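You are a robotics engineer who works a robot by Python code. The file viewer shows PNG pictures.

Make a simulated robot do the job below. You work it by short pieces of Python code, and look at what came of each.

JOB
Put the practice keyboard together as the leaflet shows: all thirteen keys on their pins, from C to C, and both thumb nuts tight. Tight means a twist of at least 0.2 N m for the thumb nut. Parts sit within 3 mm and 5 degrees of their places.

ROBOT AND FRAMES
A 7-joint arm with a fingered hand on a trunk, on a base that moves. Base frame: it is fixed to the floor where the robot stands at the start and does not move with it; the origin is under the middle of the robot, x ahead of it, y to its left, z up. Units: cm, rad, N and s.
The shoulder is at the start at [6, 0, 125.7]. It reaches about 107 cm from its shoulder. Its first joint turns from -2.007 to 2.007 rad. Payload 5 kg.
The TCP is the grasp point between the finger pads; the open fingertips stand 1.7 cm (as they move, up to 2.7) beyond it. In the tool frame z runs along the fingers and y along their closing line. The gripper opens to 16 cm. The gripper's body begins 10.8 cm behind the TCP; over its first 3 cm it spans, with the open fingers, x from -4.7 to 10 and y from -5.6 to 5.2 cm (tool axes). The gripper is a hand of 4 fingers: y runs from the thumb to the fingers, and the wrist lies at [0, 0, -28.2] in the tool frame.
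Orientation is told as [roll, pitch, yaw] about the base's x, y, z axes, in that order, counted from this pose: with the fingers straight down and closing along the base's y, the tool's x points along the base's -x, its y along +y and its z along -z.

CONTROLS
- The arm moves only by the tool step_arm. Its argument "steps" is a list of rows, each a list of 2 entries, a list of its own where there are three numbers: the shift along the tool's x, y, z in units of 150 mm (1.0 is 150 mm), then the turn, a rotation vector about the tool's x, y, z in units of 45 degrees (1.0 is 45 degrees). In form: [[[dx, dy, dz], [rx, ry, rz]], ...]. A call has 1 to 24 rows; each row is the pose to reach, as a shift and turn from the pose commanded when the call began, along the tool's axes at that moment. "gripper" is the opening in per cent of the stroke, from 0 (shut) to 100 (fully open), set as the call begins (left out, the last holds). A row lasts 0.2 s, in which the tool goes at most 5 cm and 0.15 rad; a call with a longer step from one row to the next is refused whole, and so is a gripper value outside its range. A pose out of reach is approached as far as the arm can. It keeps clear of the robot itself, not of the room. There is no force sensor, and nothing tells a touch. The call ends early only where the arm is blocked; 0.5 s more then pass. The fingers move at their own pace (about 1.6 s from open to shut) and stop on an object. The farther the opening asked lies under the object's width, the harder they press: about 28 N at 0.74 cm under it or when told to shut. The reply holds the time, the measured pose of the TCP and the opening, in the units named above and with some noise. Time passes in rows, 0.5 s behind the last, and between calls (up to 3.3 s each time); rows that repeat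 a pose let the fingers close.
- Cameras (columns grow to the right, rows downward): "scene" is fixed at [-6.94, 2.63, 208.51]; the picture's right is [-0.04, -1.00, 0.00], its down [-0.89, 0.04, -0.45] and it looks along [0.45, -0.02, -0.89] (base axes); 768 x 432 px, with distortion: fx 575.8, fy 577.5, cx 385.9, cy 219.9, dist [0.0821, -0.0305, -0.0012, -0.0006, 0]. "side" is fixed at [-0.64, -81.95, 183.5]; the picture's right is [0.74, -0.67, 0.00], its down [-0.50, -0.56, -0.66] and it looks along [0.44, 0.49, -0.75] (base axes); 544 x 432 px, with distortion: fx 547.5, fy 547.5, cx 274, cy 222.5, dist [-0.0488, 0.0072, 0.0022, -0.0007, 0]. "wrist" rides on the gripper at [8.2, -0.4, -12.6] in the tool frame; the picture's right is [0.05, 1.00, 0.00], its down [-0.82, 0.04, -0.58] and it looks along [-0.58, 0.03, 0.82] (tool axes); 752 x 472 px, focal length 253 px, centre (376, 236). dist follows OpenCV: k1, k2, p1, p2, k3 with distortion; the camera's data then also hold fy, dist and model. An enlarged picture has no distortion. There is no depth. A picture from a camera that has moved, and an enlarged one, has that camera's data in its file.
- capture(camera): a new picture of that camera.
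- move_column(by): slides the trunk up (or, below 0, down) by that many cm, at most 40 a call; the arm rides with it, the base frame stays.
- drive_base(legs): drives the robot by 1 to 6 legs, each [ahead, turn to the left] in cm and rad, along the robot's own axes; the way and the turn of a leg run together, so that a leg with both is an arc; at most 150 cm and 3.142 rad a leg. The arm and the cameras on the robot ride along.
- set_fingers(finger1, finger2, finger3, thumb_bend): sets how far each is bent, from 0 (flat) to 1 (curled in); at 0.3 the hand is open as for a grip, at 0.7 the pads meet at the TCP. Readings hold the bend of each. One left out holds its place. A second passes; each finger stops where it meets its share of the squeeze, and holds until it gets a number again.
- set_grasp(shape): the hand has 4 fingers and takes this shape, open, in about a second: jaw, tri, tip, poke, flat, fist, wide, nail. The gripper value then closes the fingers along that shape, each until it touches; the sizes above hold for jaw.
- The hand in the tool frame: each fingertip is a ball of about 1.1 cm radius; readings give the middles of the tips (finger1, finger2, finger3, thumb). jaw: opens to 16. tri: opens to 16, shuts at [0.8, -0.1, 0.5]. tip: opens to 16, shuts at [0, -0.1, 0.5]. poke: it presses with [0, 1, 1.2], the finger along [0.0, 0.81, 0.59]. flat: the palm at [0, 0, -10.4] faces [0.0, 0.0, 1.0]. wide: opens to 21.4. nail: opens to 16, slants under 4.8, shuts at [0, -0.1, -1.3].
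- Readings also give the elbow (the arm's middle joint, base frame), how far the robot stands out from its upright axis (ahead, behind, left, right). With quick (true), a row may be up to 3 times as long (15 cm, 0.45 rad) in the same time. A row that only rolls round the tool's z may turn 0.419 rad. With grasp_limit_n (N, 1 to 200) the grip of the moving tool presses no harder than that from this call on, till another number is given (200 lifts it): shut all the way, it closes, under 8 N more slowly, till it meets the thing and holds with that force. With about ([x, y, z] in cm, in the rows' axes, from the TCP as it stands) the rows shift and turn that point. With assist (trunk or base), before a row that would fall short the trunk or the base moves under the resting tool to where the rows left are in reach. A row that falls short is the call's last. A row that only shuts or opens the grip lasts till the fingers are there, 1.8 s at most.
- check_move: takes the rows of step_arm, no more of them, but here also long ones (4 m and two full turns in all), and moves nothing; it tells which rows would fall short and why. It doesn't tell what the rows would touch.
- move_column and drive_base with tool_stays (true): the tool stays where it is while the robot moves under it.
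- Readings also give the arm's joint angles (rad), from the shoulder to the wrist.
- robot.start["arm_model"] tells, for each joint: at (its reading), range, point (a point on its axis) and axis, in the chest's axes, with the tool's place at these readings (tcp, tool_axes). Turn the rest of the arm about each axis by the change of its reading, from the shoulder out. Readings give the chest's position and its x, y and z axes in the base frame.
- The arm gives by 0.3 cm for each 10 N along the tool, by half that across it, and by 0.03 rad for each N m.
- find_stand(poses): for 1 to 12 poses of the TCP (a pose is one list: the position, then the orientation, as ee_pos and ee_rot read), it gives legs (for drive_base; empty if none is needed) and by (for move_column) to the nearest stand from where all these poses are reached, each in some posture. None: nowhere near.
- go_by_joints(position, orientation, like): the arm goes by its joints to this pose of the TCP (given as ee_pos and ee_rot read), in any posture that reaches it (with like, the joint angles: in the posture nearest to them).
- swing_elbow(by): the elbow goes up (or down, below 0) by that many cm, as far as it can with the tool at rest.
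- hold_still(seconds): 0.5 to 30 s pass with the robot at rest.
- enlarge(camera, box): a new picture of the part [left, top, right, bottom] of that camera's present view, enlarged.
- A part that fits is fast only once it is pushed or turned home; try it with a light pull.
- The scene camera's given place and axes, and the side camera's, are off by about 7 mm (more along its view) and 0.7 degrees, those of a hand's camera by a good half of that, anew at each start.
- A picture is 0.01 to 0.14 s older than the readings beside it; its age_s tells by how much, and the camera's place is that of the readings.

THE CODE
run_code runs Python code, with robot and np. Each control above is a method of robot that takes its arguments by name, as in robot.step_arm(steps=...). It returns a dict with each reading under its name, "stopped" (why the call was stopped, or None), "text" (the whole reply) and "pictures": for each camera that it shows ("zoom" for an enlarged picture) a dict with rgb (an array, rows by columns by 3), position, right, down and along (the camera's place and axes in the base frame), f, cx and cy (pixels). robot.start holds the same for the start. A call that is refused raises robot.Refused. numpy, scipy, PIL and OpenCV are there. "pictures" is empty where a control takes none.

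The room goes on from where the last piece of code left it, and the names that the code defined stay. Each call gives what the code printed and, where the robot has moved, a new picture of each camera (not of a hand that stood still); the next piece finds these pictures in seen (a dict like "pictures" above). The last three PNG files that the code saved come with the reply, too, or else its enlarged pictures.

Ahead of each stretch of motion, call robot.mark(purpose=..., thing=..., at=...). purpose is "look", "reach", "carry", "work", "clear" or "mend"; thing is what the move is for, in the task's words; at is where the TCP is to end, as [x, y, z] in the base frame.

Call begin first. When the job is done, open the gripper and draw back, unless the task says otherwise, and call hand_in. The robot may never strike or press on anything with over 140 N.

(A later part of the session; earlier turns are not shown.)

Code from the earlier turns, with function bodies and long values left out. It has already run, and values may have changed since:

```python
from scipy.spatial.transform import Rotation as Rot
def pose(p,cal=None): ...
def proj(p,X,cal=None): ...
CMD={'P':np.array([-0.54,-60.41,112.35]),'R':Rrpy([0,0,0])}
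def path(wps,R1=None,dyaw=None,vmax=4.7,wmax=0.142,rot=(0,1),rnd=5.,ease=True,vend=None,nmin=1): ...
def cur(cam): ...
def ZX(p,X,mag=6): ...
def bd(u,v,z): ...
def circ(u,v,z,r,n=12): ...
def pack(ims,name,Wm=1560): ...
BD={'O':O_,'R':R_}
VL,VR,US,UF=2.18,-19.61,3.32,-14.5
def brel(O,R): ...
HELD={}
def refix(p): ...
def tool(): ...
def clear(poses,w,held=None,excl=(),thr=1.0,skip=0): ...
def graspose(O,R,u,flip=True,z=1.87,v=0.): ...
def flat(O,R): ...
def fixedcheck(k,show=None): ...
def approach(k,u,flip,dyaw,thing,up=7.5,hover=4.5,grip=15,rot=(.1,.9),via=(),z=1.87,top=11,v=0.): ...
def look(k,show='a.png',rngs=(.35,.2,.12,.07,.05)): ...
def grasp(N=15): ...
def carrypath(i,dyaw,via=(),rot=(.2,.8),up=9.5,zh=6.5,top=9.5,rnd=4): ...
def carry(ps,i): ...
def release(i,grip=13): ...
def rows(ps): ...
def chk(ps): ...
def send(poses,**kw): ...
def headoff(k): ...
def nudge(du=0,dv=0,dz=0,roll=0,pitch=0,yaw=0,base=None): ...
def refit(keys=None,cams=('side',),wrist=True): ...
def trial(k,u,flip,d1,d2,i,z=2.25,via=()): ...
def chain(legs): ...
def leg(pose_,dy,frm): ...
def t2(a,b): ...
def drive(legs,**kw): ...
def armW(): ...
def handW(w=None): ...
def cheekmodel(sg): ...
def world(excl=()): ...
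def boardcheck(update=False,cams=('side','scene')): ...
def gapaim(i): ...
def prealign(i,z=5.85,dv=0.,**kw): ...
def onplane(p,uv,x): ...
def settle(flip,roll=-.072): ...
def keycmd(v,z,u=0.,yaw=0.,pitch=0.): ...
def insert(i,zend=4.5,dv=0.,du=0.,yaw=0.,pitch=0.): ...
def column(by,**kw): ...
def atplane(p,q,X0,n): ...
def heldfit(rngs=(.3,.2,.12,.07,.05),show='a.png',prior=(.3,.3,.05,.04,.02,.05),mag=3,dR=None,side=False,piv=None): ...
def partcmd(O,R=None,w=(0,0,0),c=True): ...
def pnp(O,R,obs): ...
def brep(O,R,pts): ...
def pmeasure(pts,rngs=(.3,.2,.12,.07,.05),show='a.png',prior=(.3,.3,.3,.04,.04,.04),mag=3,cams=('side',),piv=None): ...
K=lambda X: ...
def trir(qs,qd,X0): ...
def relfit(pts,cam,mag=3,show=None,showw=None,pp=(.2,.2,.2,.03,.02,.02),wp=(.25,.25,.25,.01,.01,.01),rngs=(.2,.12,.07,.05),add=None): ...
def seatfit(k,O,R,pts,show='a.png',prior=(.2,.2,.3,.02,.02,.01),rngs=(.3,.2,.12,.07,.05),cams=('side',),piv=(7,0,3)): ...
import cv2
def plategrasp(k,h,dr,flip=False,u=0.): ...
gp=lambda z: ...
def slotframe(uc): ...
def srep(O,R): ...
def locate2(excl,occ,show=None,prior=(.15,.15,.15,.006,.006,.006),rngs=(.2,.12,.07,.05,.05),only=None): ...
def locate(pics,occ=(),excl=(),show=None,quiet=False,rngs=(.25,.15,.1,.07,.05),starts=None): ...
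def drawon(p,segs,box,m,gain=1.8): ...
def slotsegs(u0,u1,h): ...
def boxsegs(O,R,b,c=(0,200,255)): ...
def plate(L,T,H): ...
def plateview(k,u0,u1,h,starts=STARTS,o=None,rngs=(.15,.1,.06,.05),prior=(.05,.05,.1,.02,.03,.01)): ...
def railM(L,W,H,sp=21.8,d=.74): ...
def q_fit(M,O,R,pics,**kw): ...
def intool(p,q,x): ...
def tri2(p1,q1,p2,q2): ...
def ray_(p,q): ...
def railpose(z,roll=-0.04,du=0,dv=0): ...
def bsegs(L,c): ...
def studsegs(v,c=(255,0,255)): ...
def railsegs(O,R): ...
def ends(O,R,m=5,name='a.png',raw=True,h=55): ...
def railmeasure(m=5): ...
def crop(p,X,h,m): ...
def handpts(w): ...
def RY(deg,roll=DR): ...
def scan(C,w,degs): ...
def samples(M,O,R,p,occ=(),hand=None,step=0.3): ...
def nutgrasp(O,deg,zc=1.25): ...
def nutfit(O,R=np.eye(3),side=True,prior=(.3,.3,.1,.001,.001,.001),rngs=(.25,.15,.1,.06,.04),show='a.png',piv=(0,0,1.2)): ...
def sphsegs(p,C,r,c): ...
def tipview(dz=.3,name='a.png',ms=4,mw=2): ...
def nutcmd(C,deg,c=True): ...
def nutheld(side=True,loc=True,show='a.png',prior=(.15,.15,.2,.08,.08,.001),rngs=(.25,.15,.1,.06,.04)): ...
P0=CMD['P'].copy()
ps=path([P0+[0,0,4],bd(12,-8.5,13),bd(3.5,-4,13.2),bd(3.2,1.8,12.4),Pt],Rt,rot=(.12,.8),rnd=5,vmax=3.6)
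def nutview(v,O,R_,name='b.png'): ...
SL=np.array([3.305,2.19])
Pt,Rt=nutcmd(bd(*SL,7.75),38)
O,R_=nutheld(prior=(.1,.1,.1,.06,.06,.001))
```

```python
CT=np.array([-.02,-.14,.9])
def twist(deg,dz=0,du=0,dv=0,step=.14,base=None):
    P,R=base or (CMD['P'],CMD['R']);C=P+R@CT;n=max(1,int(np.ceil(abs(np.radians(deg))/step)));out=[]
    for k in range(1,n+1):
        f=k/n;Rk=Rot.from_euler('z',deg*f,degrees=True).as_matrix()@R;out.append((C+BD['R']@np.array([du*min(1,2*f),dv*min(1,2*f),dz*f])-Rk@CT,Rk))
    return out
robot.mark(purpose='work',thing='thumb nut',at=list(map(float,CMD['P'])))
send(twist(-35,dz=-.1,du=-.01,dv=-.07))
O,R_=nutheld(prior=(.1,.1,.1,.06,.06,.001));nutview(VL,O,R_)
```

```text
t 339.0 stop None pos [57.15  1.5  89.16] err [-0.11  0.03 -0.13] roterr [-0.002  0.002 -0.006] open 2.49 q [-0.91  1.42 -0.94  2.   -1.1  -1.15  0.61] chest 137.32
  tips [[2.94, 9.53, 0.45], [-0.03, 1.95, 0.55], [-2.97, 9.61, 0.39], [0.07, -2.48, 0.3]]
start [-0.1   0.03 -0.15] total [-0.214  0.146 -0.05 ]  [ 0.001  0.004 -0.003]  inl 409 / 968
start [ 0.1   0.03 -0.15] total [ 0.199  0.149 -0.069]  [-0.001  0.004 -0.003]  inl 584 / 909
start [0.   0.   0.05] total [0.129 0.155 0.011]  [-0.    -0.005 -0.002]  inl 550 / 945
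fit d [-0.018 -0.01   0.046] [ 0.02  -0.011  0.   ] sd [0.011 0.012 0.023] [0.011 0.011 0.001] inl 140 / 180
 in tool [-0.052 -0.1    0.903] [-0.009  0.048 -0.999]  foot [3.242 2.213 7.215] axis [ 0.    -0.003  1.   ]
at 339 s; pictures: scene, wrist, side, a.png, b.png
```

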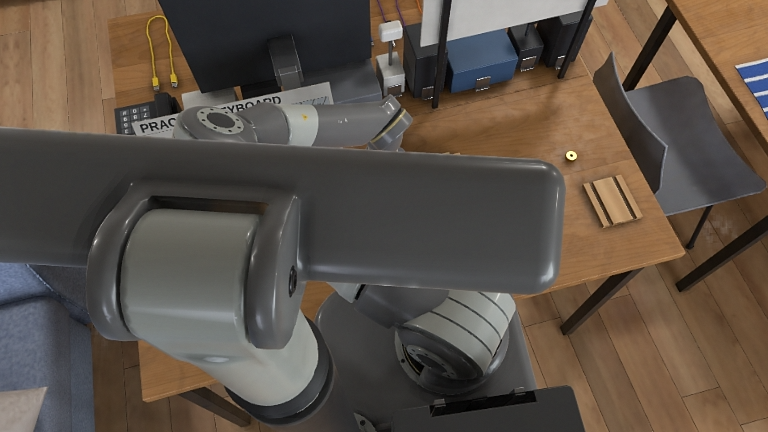

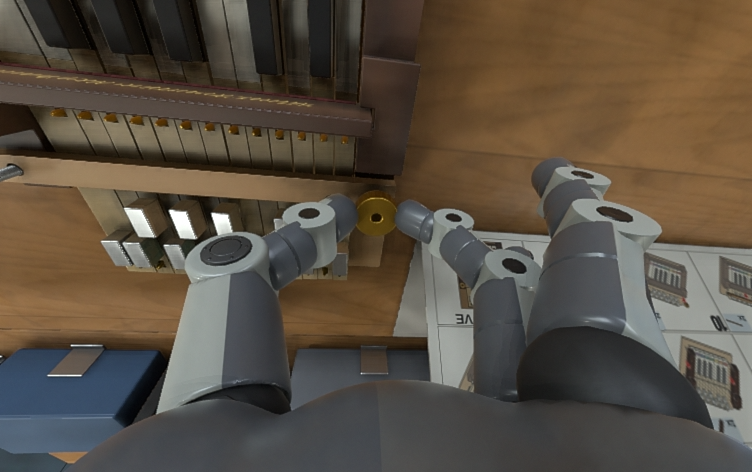

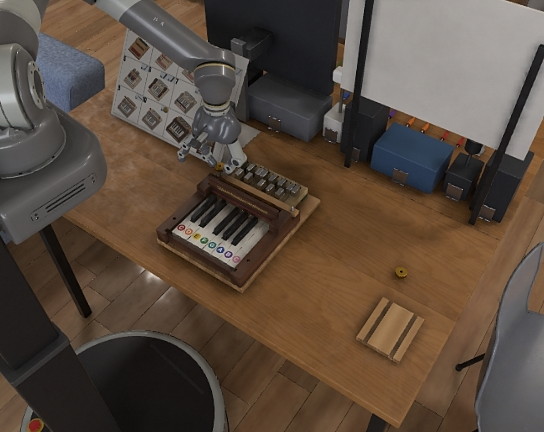

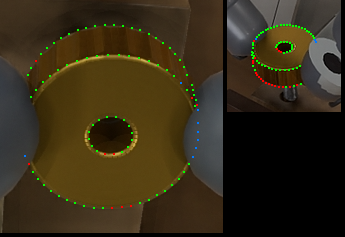

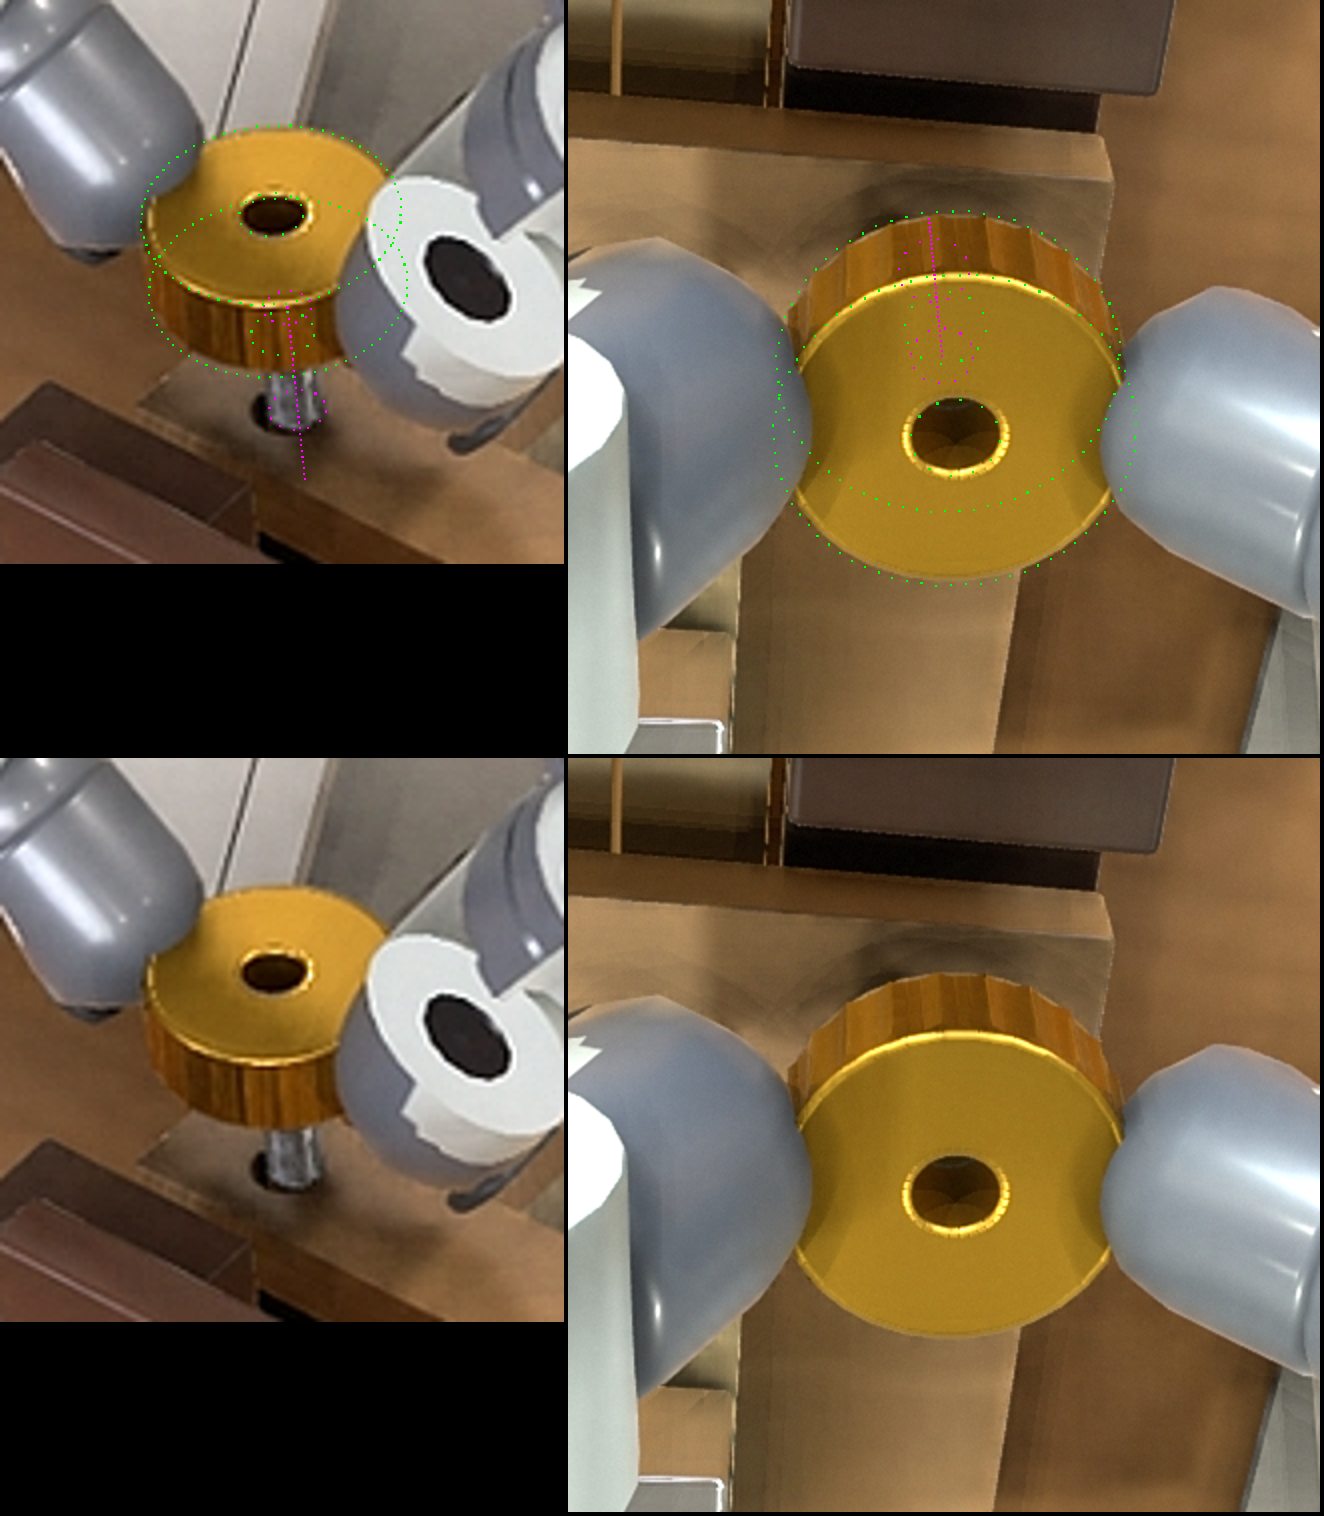

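```python
zprev=brel(O,R_)[0][2]
send([nudge(du=.04,dv=-.01,dz=-z) for z in(.18,.35)])
O,R_=nutheld(prior=(.1,.1,.2,.06,.06,.001));nutview(VL,O,R_)
```

```text
t 339.8 stop None pos [57.05  1.35 88.76] err [-0.26 -0.11 -0.18] roterr [-0.001  0.003 -0.003] open 2.49 q [-0.91  1.42 -0.94  2.   -1.1  -1.15  0.61] chest 137.32
  tips [[2.94, 9.53, 0.45], [-0.03, 1.95, 0.55], [-2.97, 9.61, 0.39], [0.07, -2.48, 0.3]]
start [-0.1   0.03 -0.15] total [ 0.061  0.029 -0.111]  [0.    0.003 0.002]  inl 588 / 901
start [ 0.1   0.03 -0.15] total [ 0.063  0.028 -0.114]  [-0.     0.003  0.002]  inl 585 / 901
start [0.   0.   0.05] total [-0.008  0.024 -0.012]  [ 0.004 -0.007  0.003]  inl 567 / 926
fit d [ 0.005  0.003 -0.017] [-0.003  0.002 -0.   ] sd [0.011 0.012 0.023] [0.011 0.011 0.001] inl 155 / 180
 in tool [-0.058 -0.101  0.92 ] [-0.012  0.049 -0.999]  foot [3.243 2.216 6.832] axis [ 0.005 -0.001  1.   ]
at 340 s; pictures: scene, wrist, side, a.png, b.png
```

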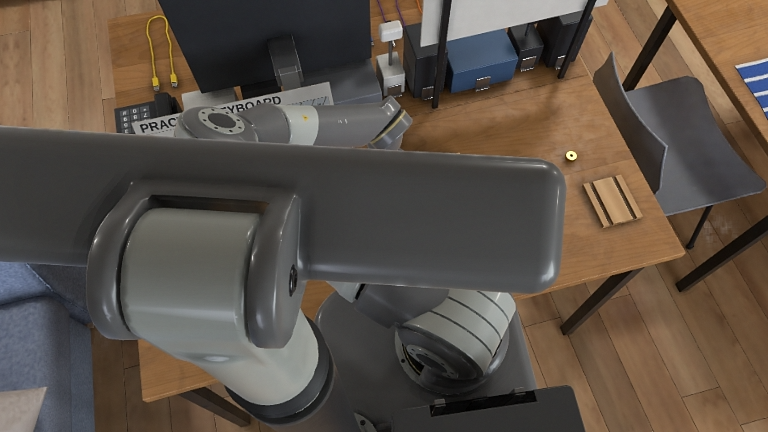

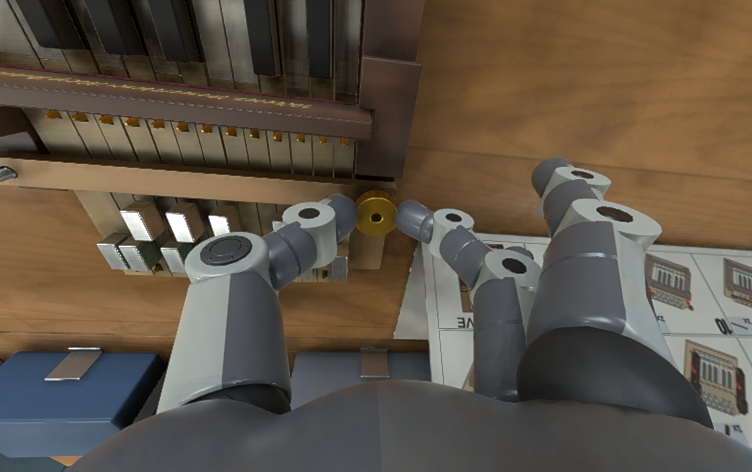

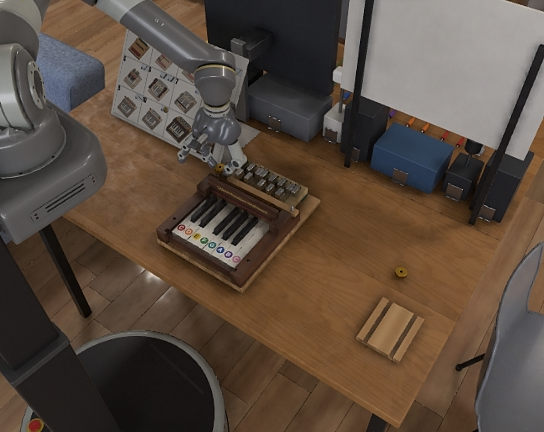

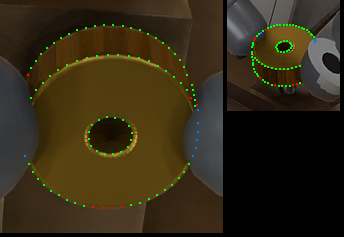

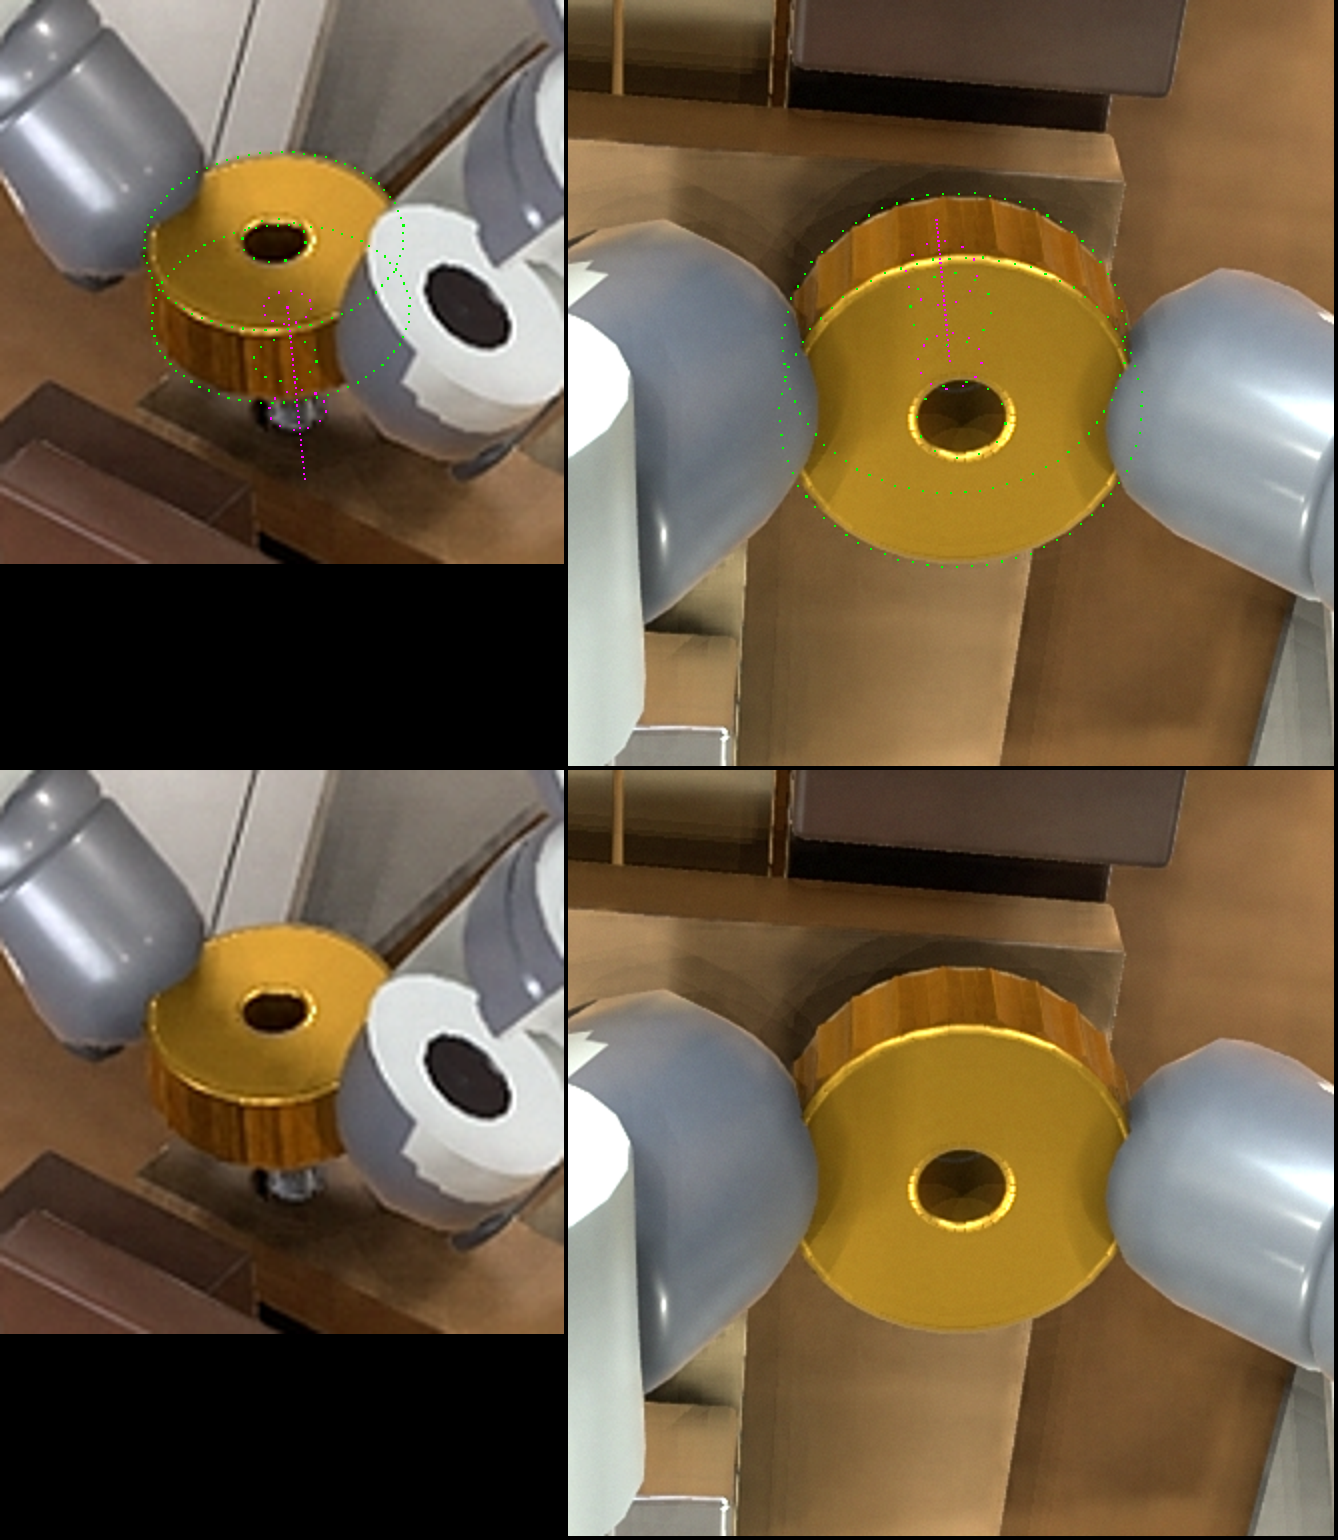

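```python
send(twist(23,dz=-.45,du=.03,dv=-.01))
O,R_=nutheld(prior=(.1,.1,.2,.06,.06,.001));nutview(VL,O,R_);P,R=tool();print('true-cmd',(P-CMD['P']).round(3))
```

```text
t 340.8 stop None pos [57.25  1.33 88.33] err [-0.06 -0.1  -0.16] roterr [-0.005  0.004 -0.001] open 2.49 q [-0.93  1.46 -0.98  1.98 -1.09 -1.22  0.27] chest 136.71
  tips [[2.94, 9.53, 0.45], [0.05, 1.99, 0.51], [-2.97, 9.61, 0.39], [-0.04, -2.3, 0.33]]
start [-0.1   0.03 -0.15] total [-0.249  0.004 -0.106]  [-0.001  0.003  0.008]  inl 316 / 883
start [ 0.1   0.03 -0.15] total [ 0.159  0.02  -0.081]  [-0.001  0.003  0.011]  inl 534 / 891
start [0.   0.   0.05] total [ 0.142  0.019 -0.063]  [-0.001 -0.003  0.01 ]  inl 499 / 892
fit d [-0.061 -0.038  0.015] [-0.004 -0.01  -0.   ] sd [0.012 0.012 0.023] [0.011 0.01  0.001] inl 162 / 188
 in tool [ 0.014 -0.098  0.904] [-0.006  0.057 -0.998]  foot [3.291 2.15  6.391] axis [-0.001  0.008  1.   ]
true-cmd [-0.213 -0.155 -0.079]
at 341 s; pictures: scene, wrist, side, a.png, b.png
```

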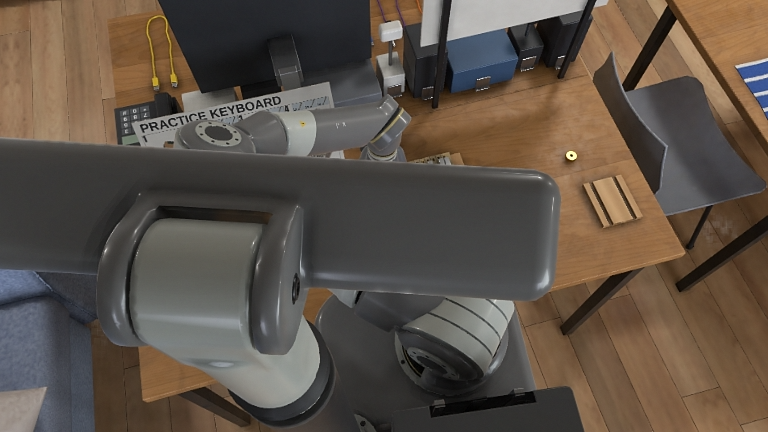

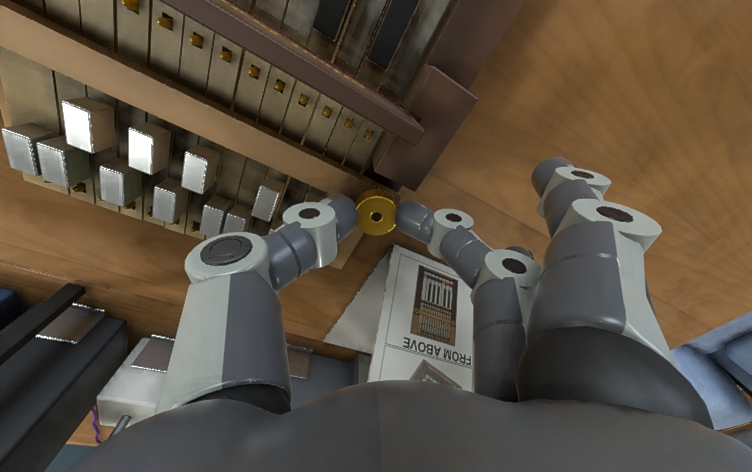

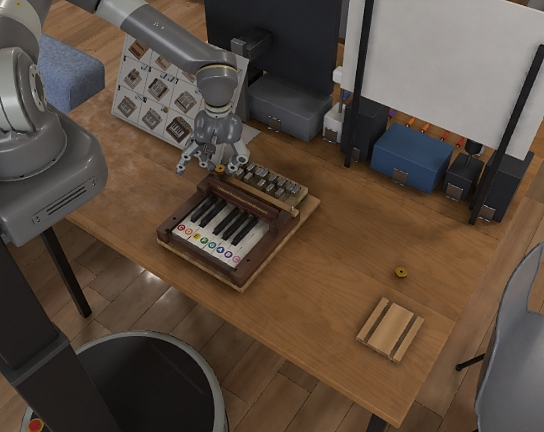

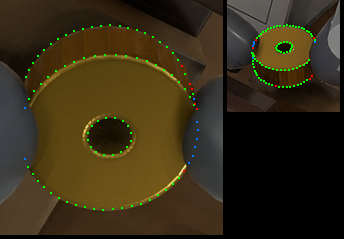

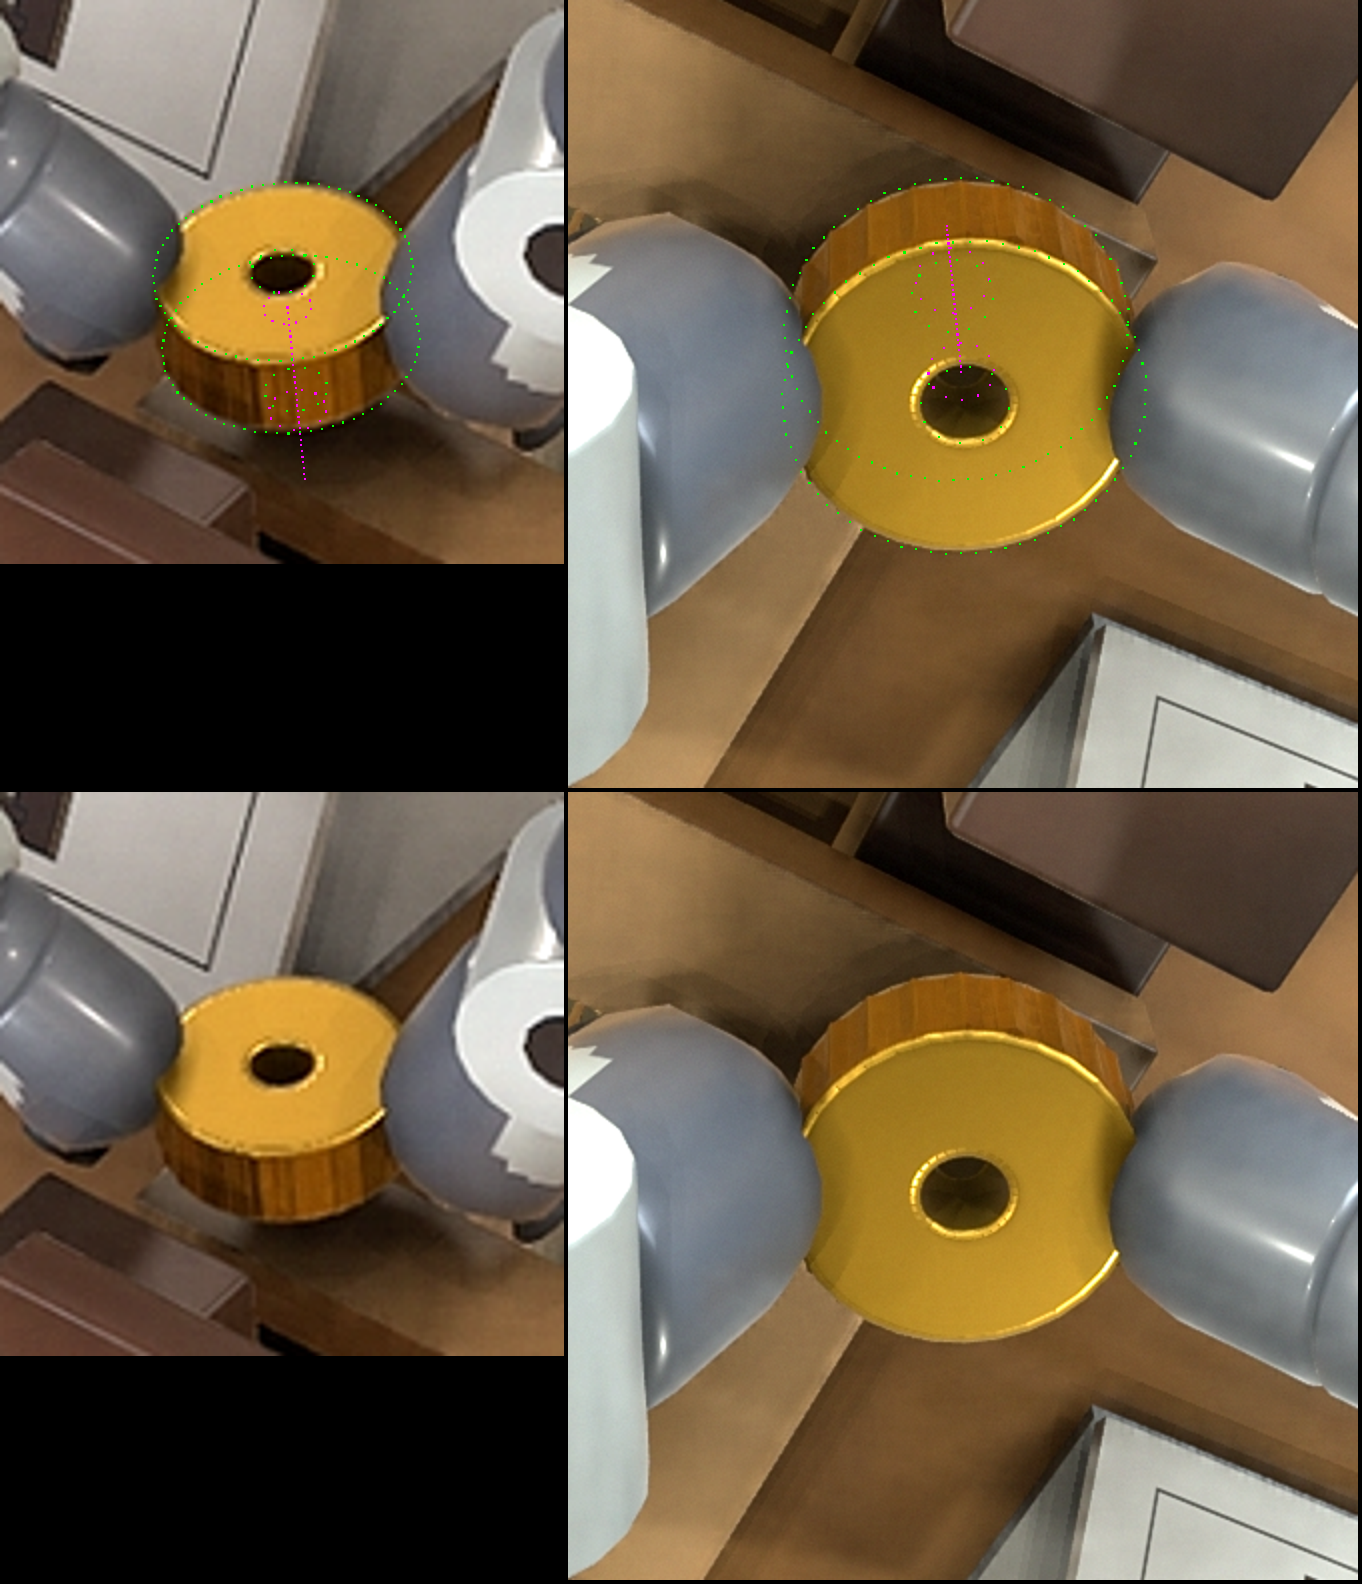

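```python
send([nudge(du=.02,dv=.03,dz=-z) for z in(.18,.35)])
O,R_=nutheld(prior=(.1,.1,.2,.06,.06,.001));nutview(VL,O,R_);P,R=tool();print('true-cmd',(P-CMD['P']).round(3))
```

```text
t 341.3 stop None pos [57.12  1.38 88.19] err [-0.21 -0.08  0.05] roterr [-0.004  0.003 -0.003] open 2.54 q [-0.93  1.47 -0.98  1.98 -1.09 -1.22  0.27] chest 136.72
  tips [[2.94, 9.53, 0.45], [0.05, 1.99, 0.51], [-2.97, 9.61, 0.39], [-0.04, -2.3, 0.33]]
start [-0.1   0.03 -0.15] total [ 0.012  0.098 -0.129]  [0.    0.002 0.002]  inl 539 / 883
start [ 0.1   0.03 -0.15] total [ 0.02   0.1   -0.139]  [-0.001  0.003  0.002]  inl 557 / 883
start [0.   0.   0.05] total [-0.011  0.105 -0.103]  [-0.002 -0.005  0.002]  inl 515 / 879
fit d [-0.027 -0.008  0.091] [ 0.001  0.001 -0.   ] sd [0.012 0.012 0.023] [0.011 0.01  0.001] inl 162 / 191
 in tool [ 0.04  -0.085  0.813] [-0.006  0.056 -0.998]  foot [3.285 2.148 6.403] axis [-0.003  0.007  1.   ]
true-cmd [-0.207 -0.185  0.191]
at 341 s; pictures: scene, wrist, side, a.png, b.png
```

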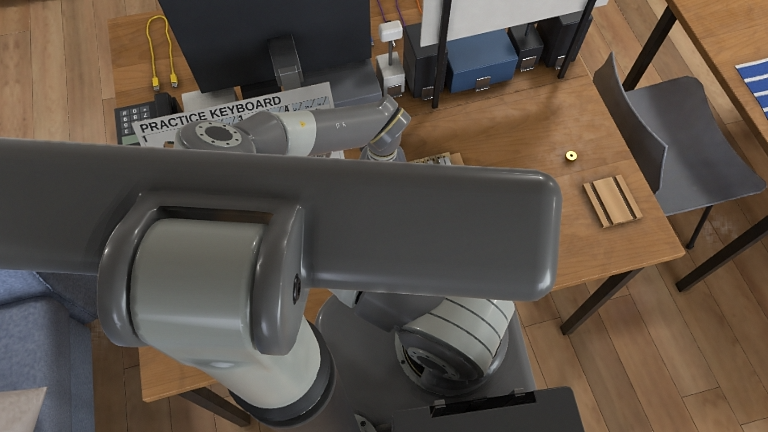

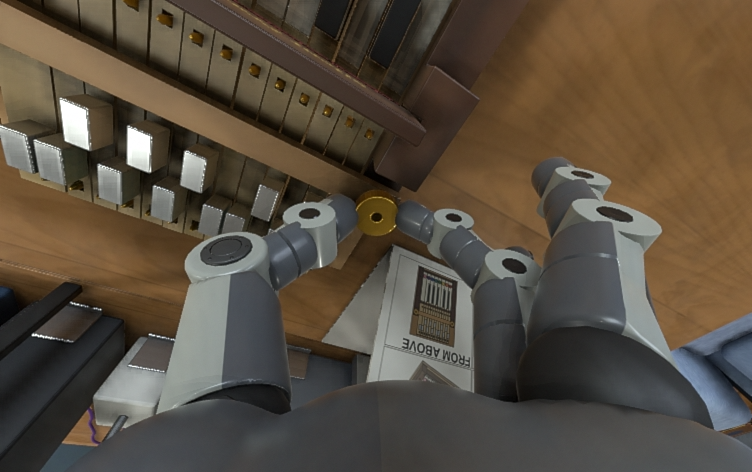

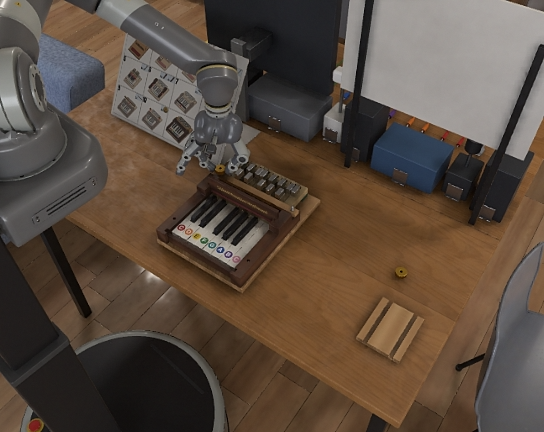

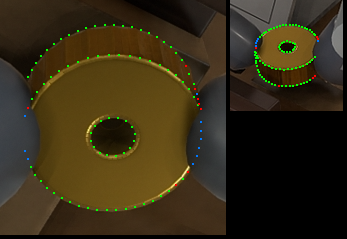

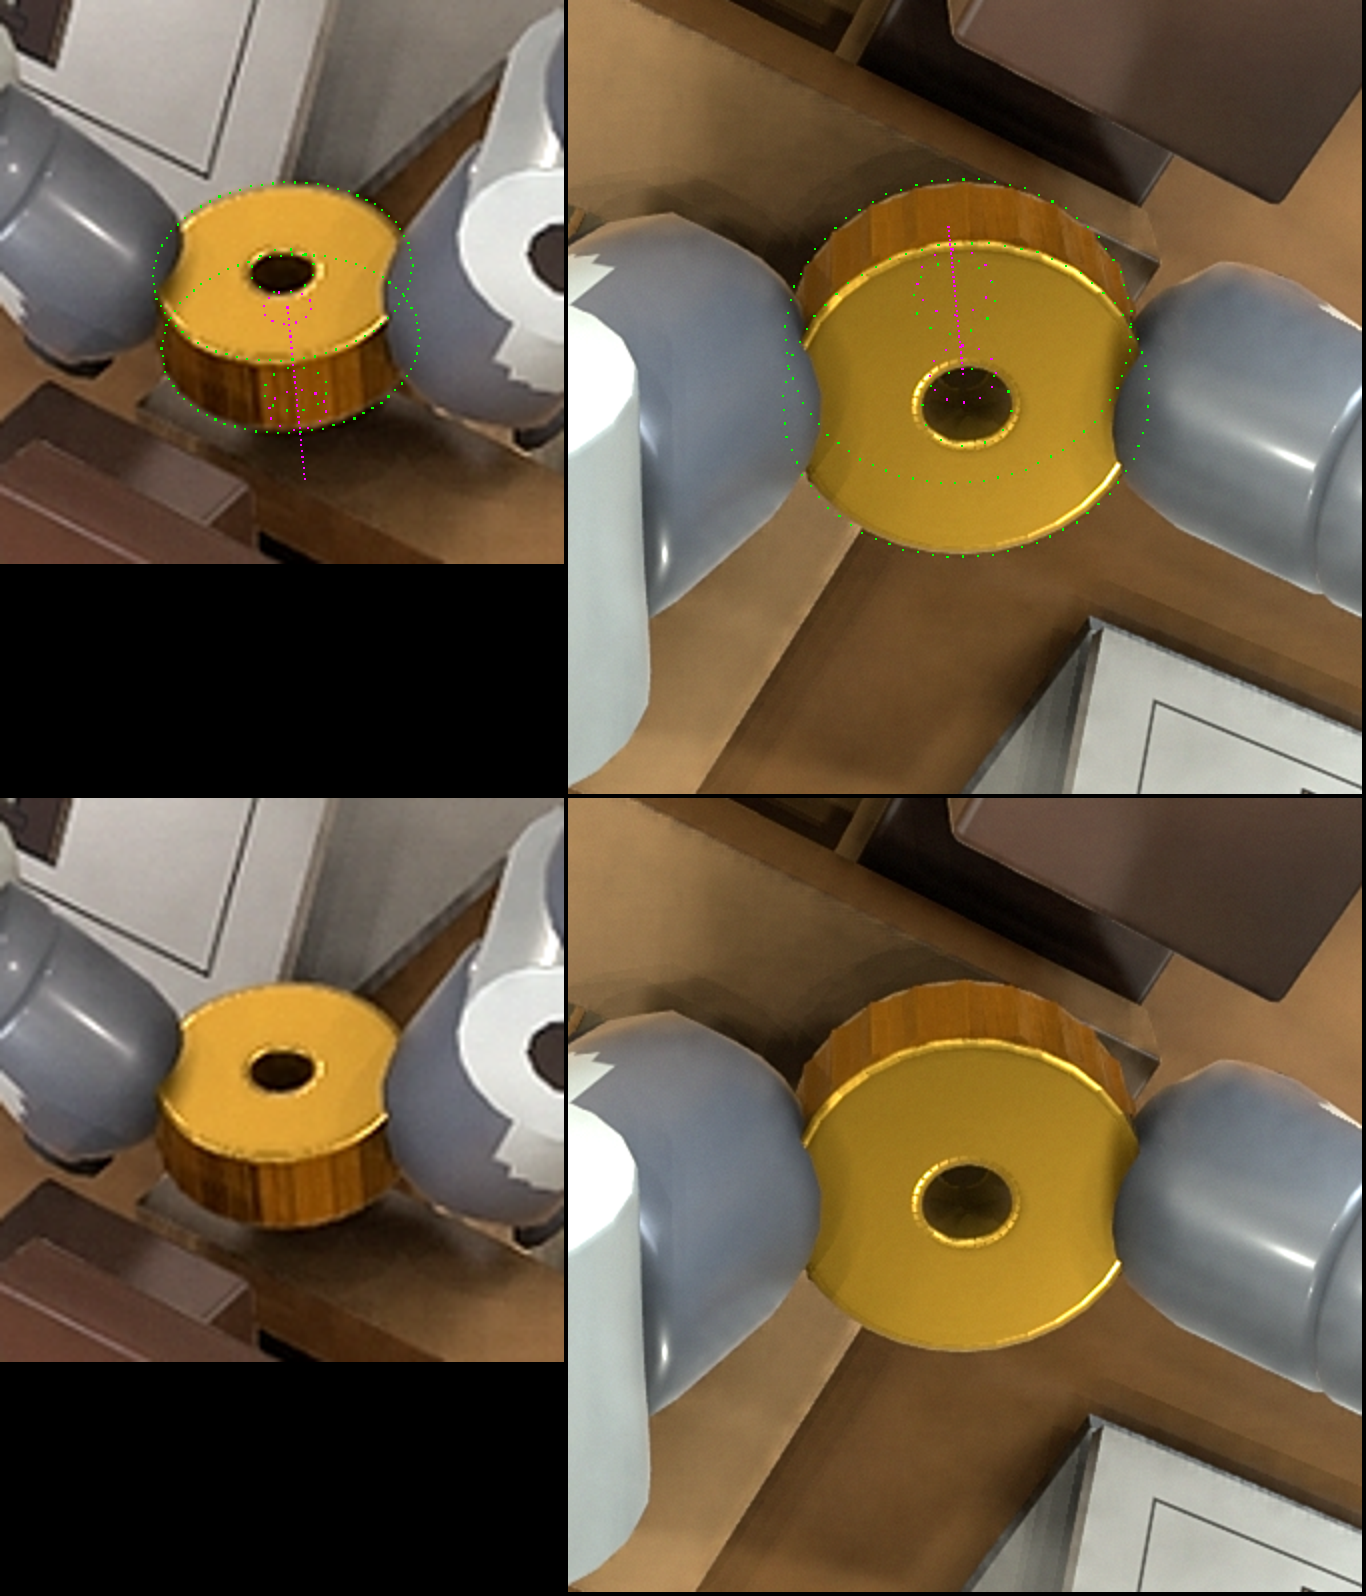

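```python
from scipy import ndimage as ndi
def holez(S,zguess=8.0,n=3,name=None):
    out=[]
    for _ in range(n):
        X=bd(*S,zguess);p=ZX(cur('side'),X,6);c=proj(p,X[None])[0];x0,y0=int(c[0])-22,int(c[1])-22
        g=p['rgb'][y0:y0+44,x0:x0+44].astype(float)[...,:2].mean(2);g=cv2.resize(g,None,fx=4,fy=4,interpolation=cv2.INTER_CUBIC)
        sm=ndi.gaussian_filter(g,6);yy,xx=np.mgrid[:176,:176];sm[np.hypot(xx-88,(yy-88))>40]=999;iy,ix=np.unravel_index(sm.argmin(),sm.shape)
        e=np.hypot((xx-ix)/48,(yy-iy)/36);hi=np.median(g[(e>.9)&(e<1.15)]);lo=np.median(g[e<.25]);lab,_n=ndi.label((g<lo+.45*(hi-lo))&(e<1));m=ndi.binary_fill_holes(lab==lab[iy,ix])
        q=np.array([xx[m].mean()+.5,yy[m].mean()+.5])/4+[x0,y0]
        A=proj(p,np.array([bd(*S,zguess),bd(*S,zguess+1)]));d=A[1]-A[0];t=(q-A[0])@d/(d@d);lat=np.cross(d,q-A[0])/np.linalg.norm(d)/(p['f']/np.linalg.norm(X-pose(p)[0]))
        out.append((zguess+t,lat,m.sum()))
    out=np.array(out);print('hole z',out[:,0].round(3),'lat',out[:,1].mean().round(3),'area',out[:,2].mean().round());return out[:,0].mean()
HZ=[holez(SL)]
send(twist(-52,dz=.12,dv=.0))
O,R_=nutheld(prior=(.1,.1,.2,.06,.06,.001));nutview(VL,O,R_);P,R=tool();print('true-cmd',(P-CMD['P']).round(3));HZ.append(holez(SL))
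```

```text
hole z [8.028 8.028 8.029] lat 0.002 area 2121.0
t 343.0 stop None pos [57.25  1.29 88.24] err [-0.15 -0.21 -0.02] roterr [-0.007 -0.003 -0.004] open 2.54 q [-0.87  1.36 -0.88  2.02 -1.14 -1.03  1.04] chest 136.58
  tips [[2.94, 9.53, 0.45], [0.05, 1.99, 0.51], [-2.97, 9.61, 0.39], [-0.04, -2.3, 0.33]]
start [-0.1   0.03 -0.15] total [ 0.015 -0.013 -0.043]  [-0.002 -0.001 -0.007]  inl 620 / 1038
start [ 0.1   0.03 -0.15] total [ 0.082 -0.031 -0.065]  [-0.002  0.002 -0.009]  inl 603 / 1010
start [0.   0.   0.05] total [ 0.076 -0.027 -0.051]  [-0.001  0.002 -0.01 ]  inl 613 / 1010
fit d [ 0.004 -0.036  0.019] [ 0.012  0.013 -0.   ] sd [0.009 0.011 0.022] [0.013 0.012 0.001] inl 122 / 161
 in tool [ 0.056 -0.116  0.793] [-0.01   0.039 -0.999]  foot [3.334 2.165 6.369] axis [-0.003 -0.007  1.   ]
true-cmd [-0.169 -0.205  0.019]
hole z [8.126 8.125 8.125] lat -0.119 area 610.0
at 343 s; pictures: scene, wrist, side, a.png, b.png
```

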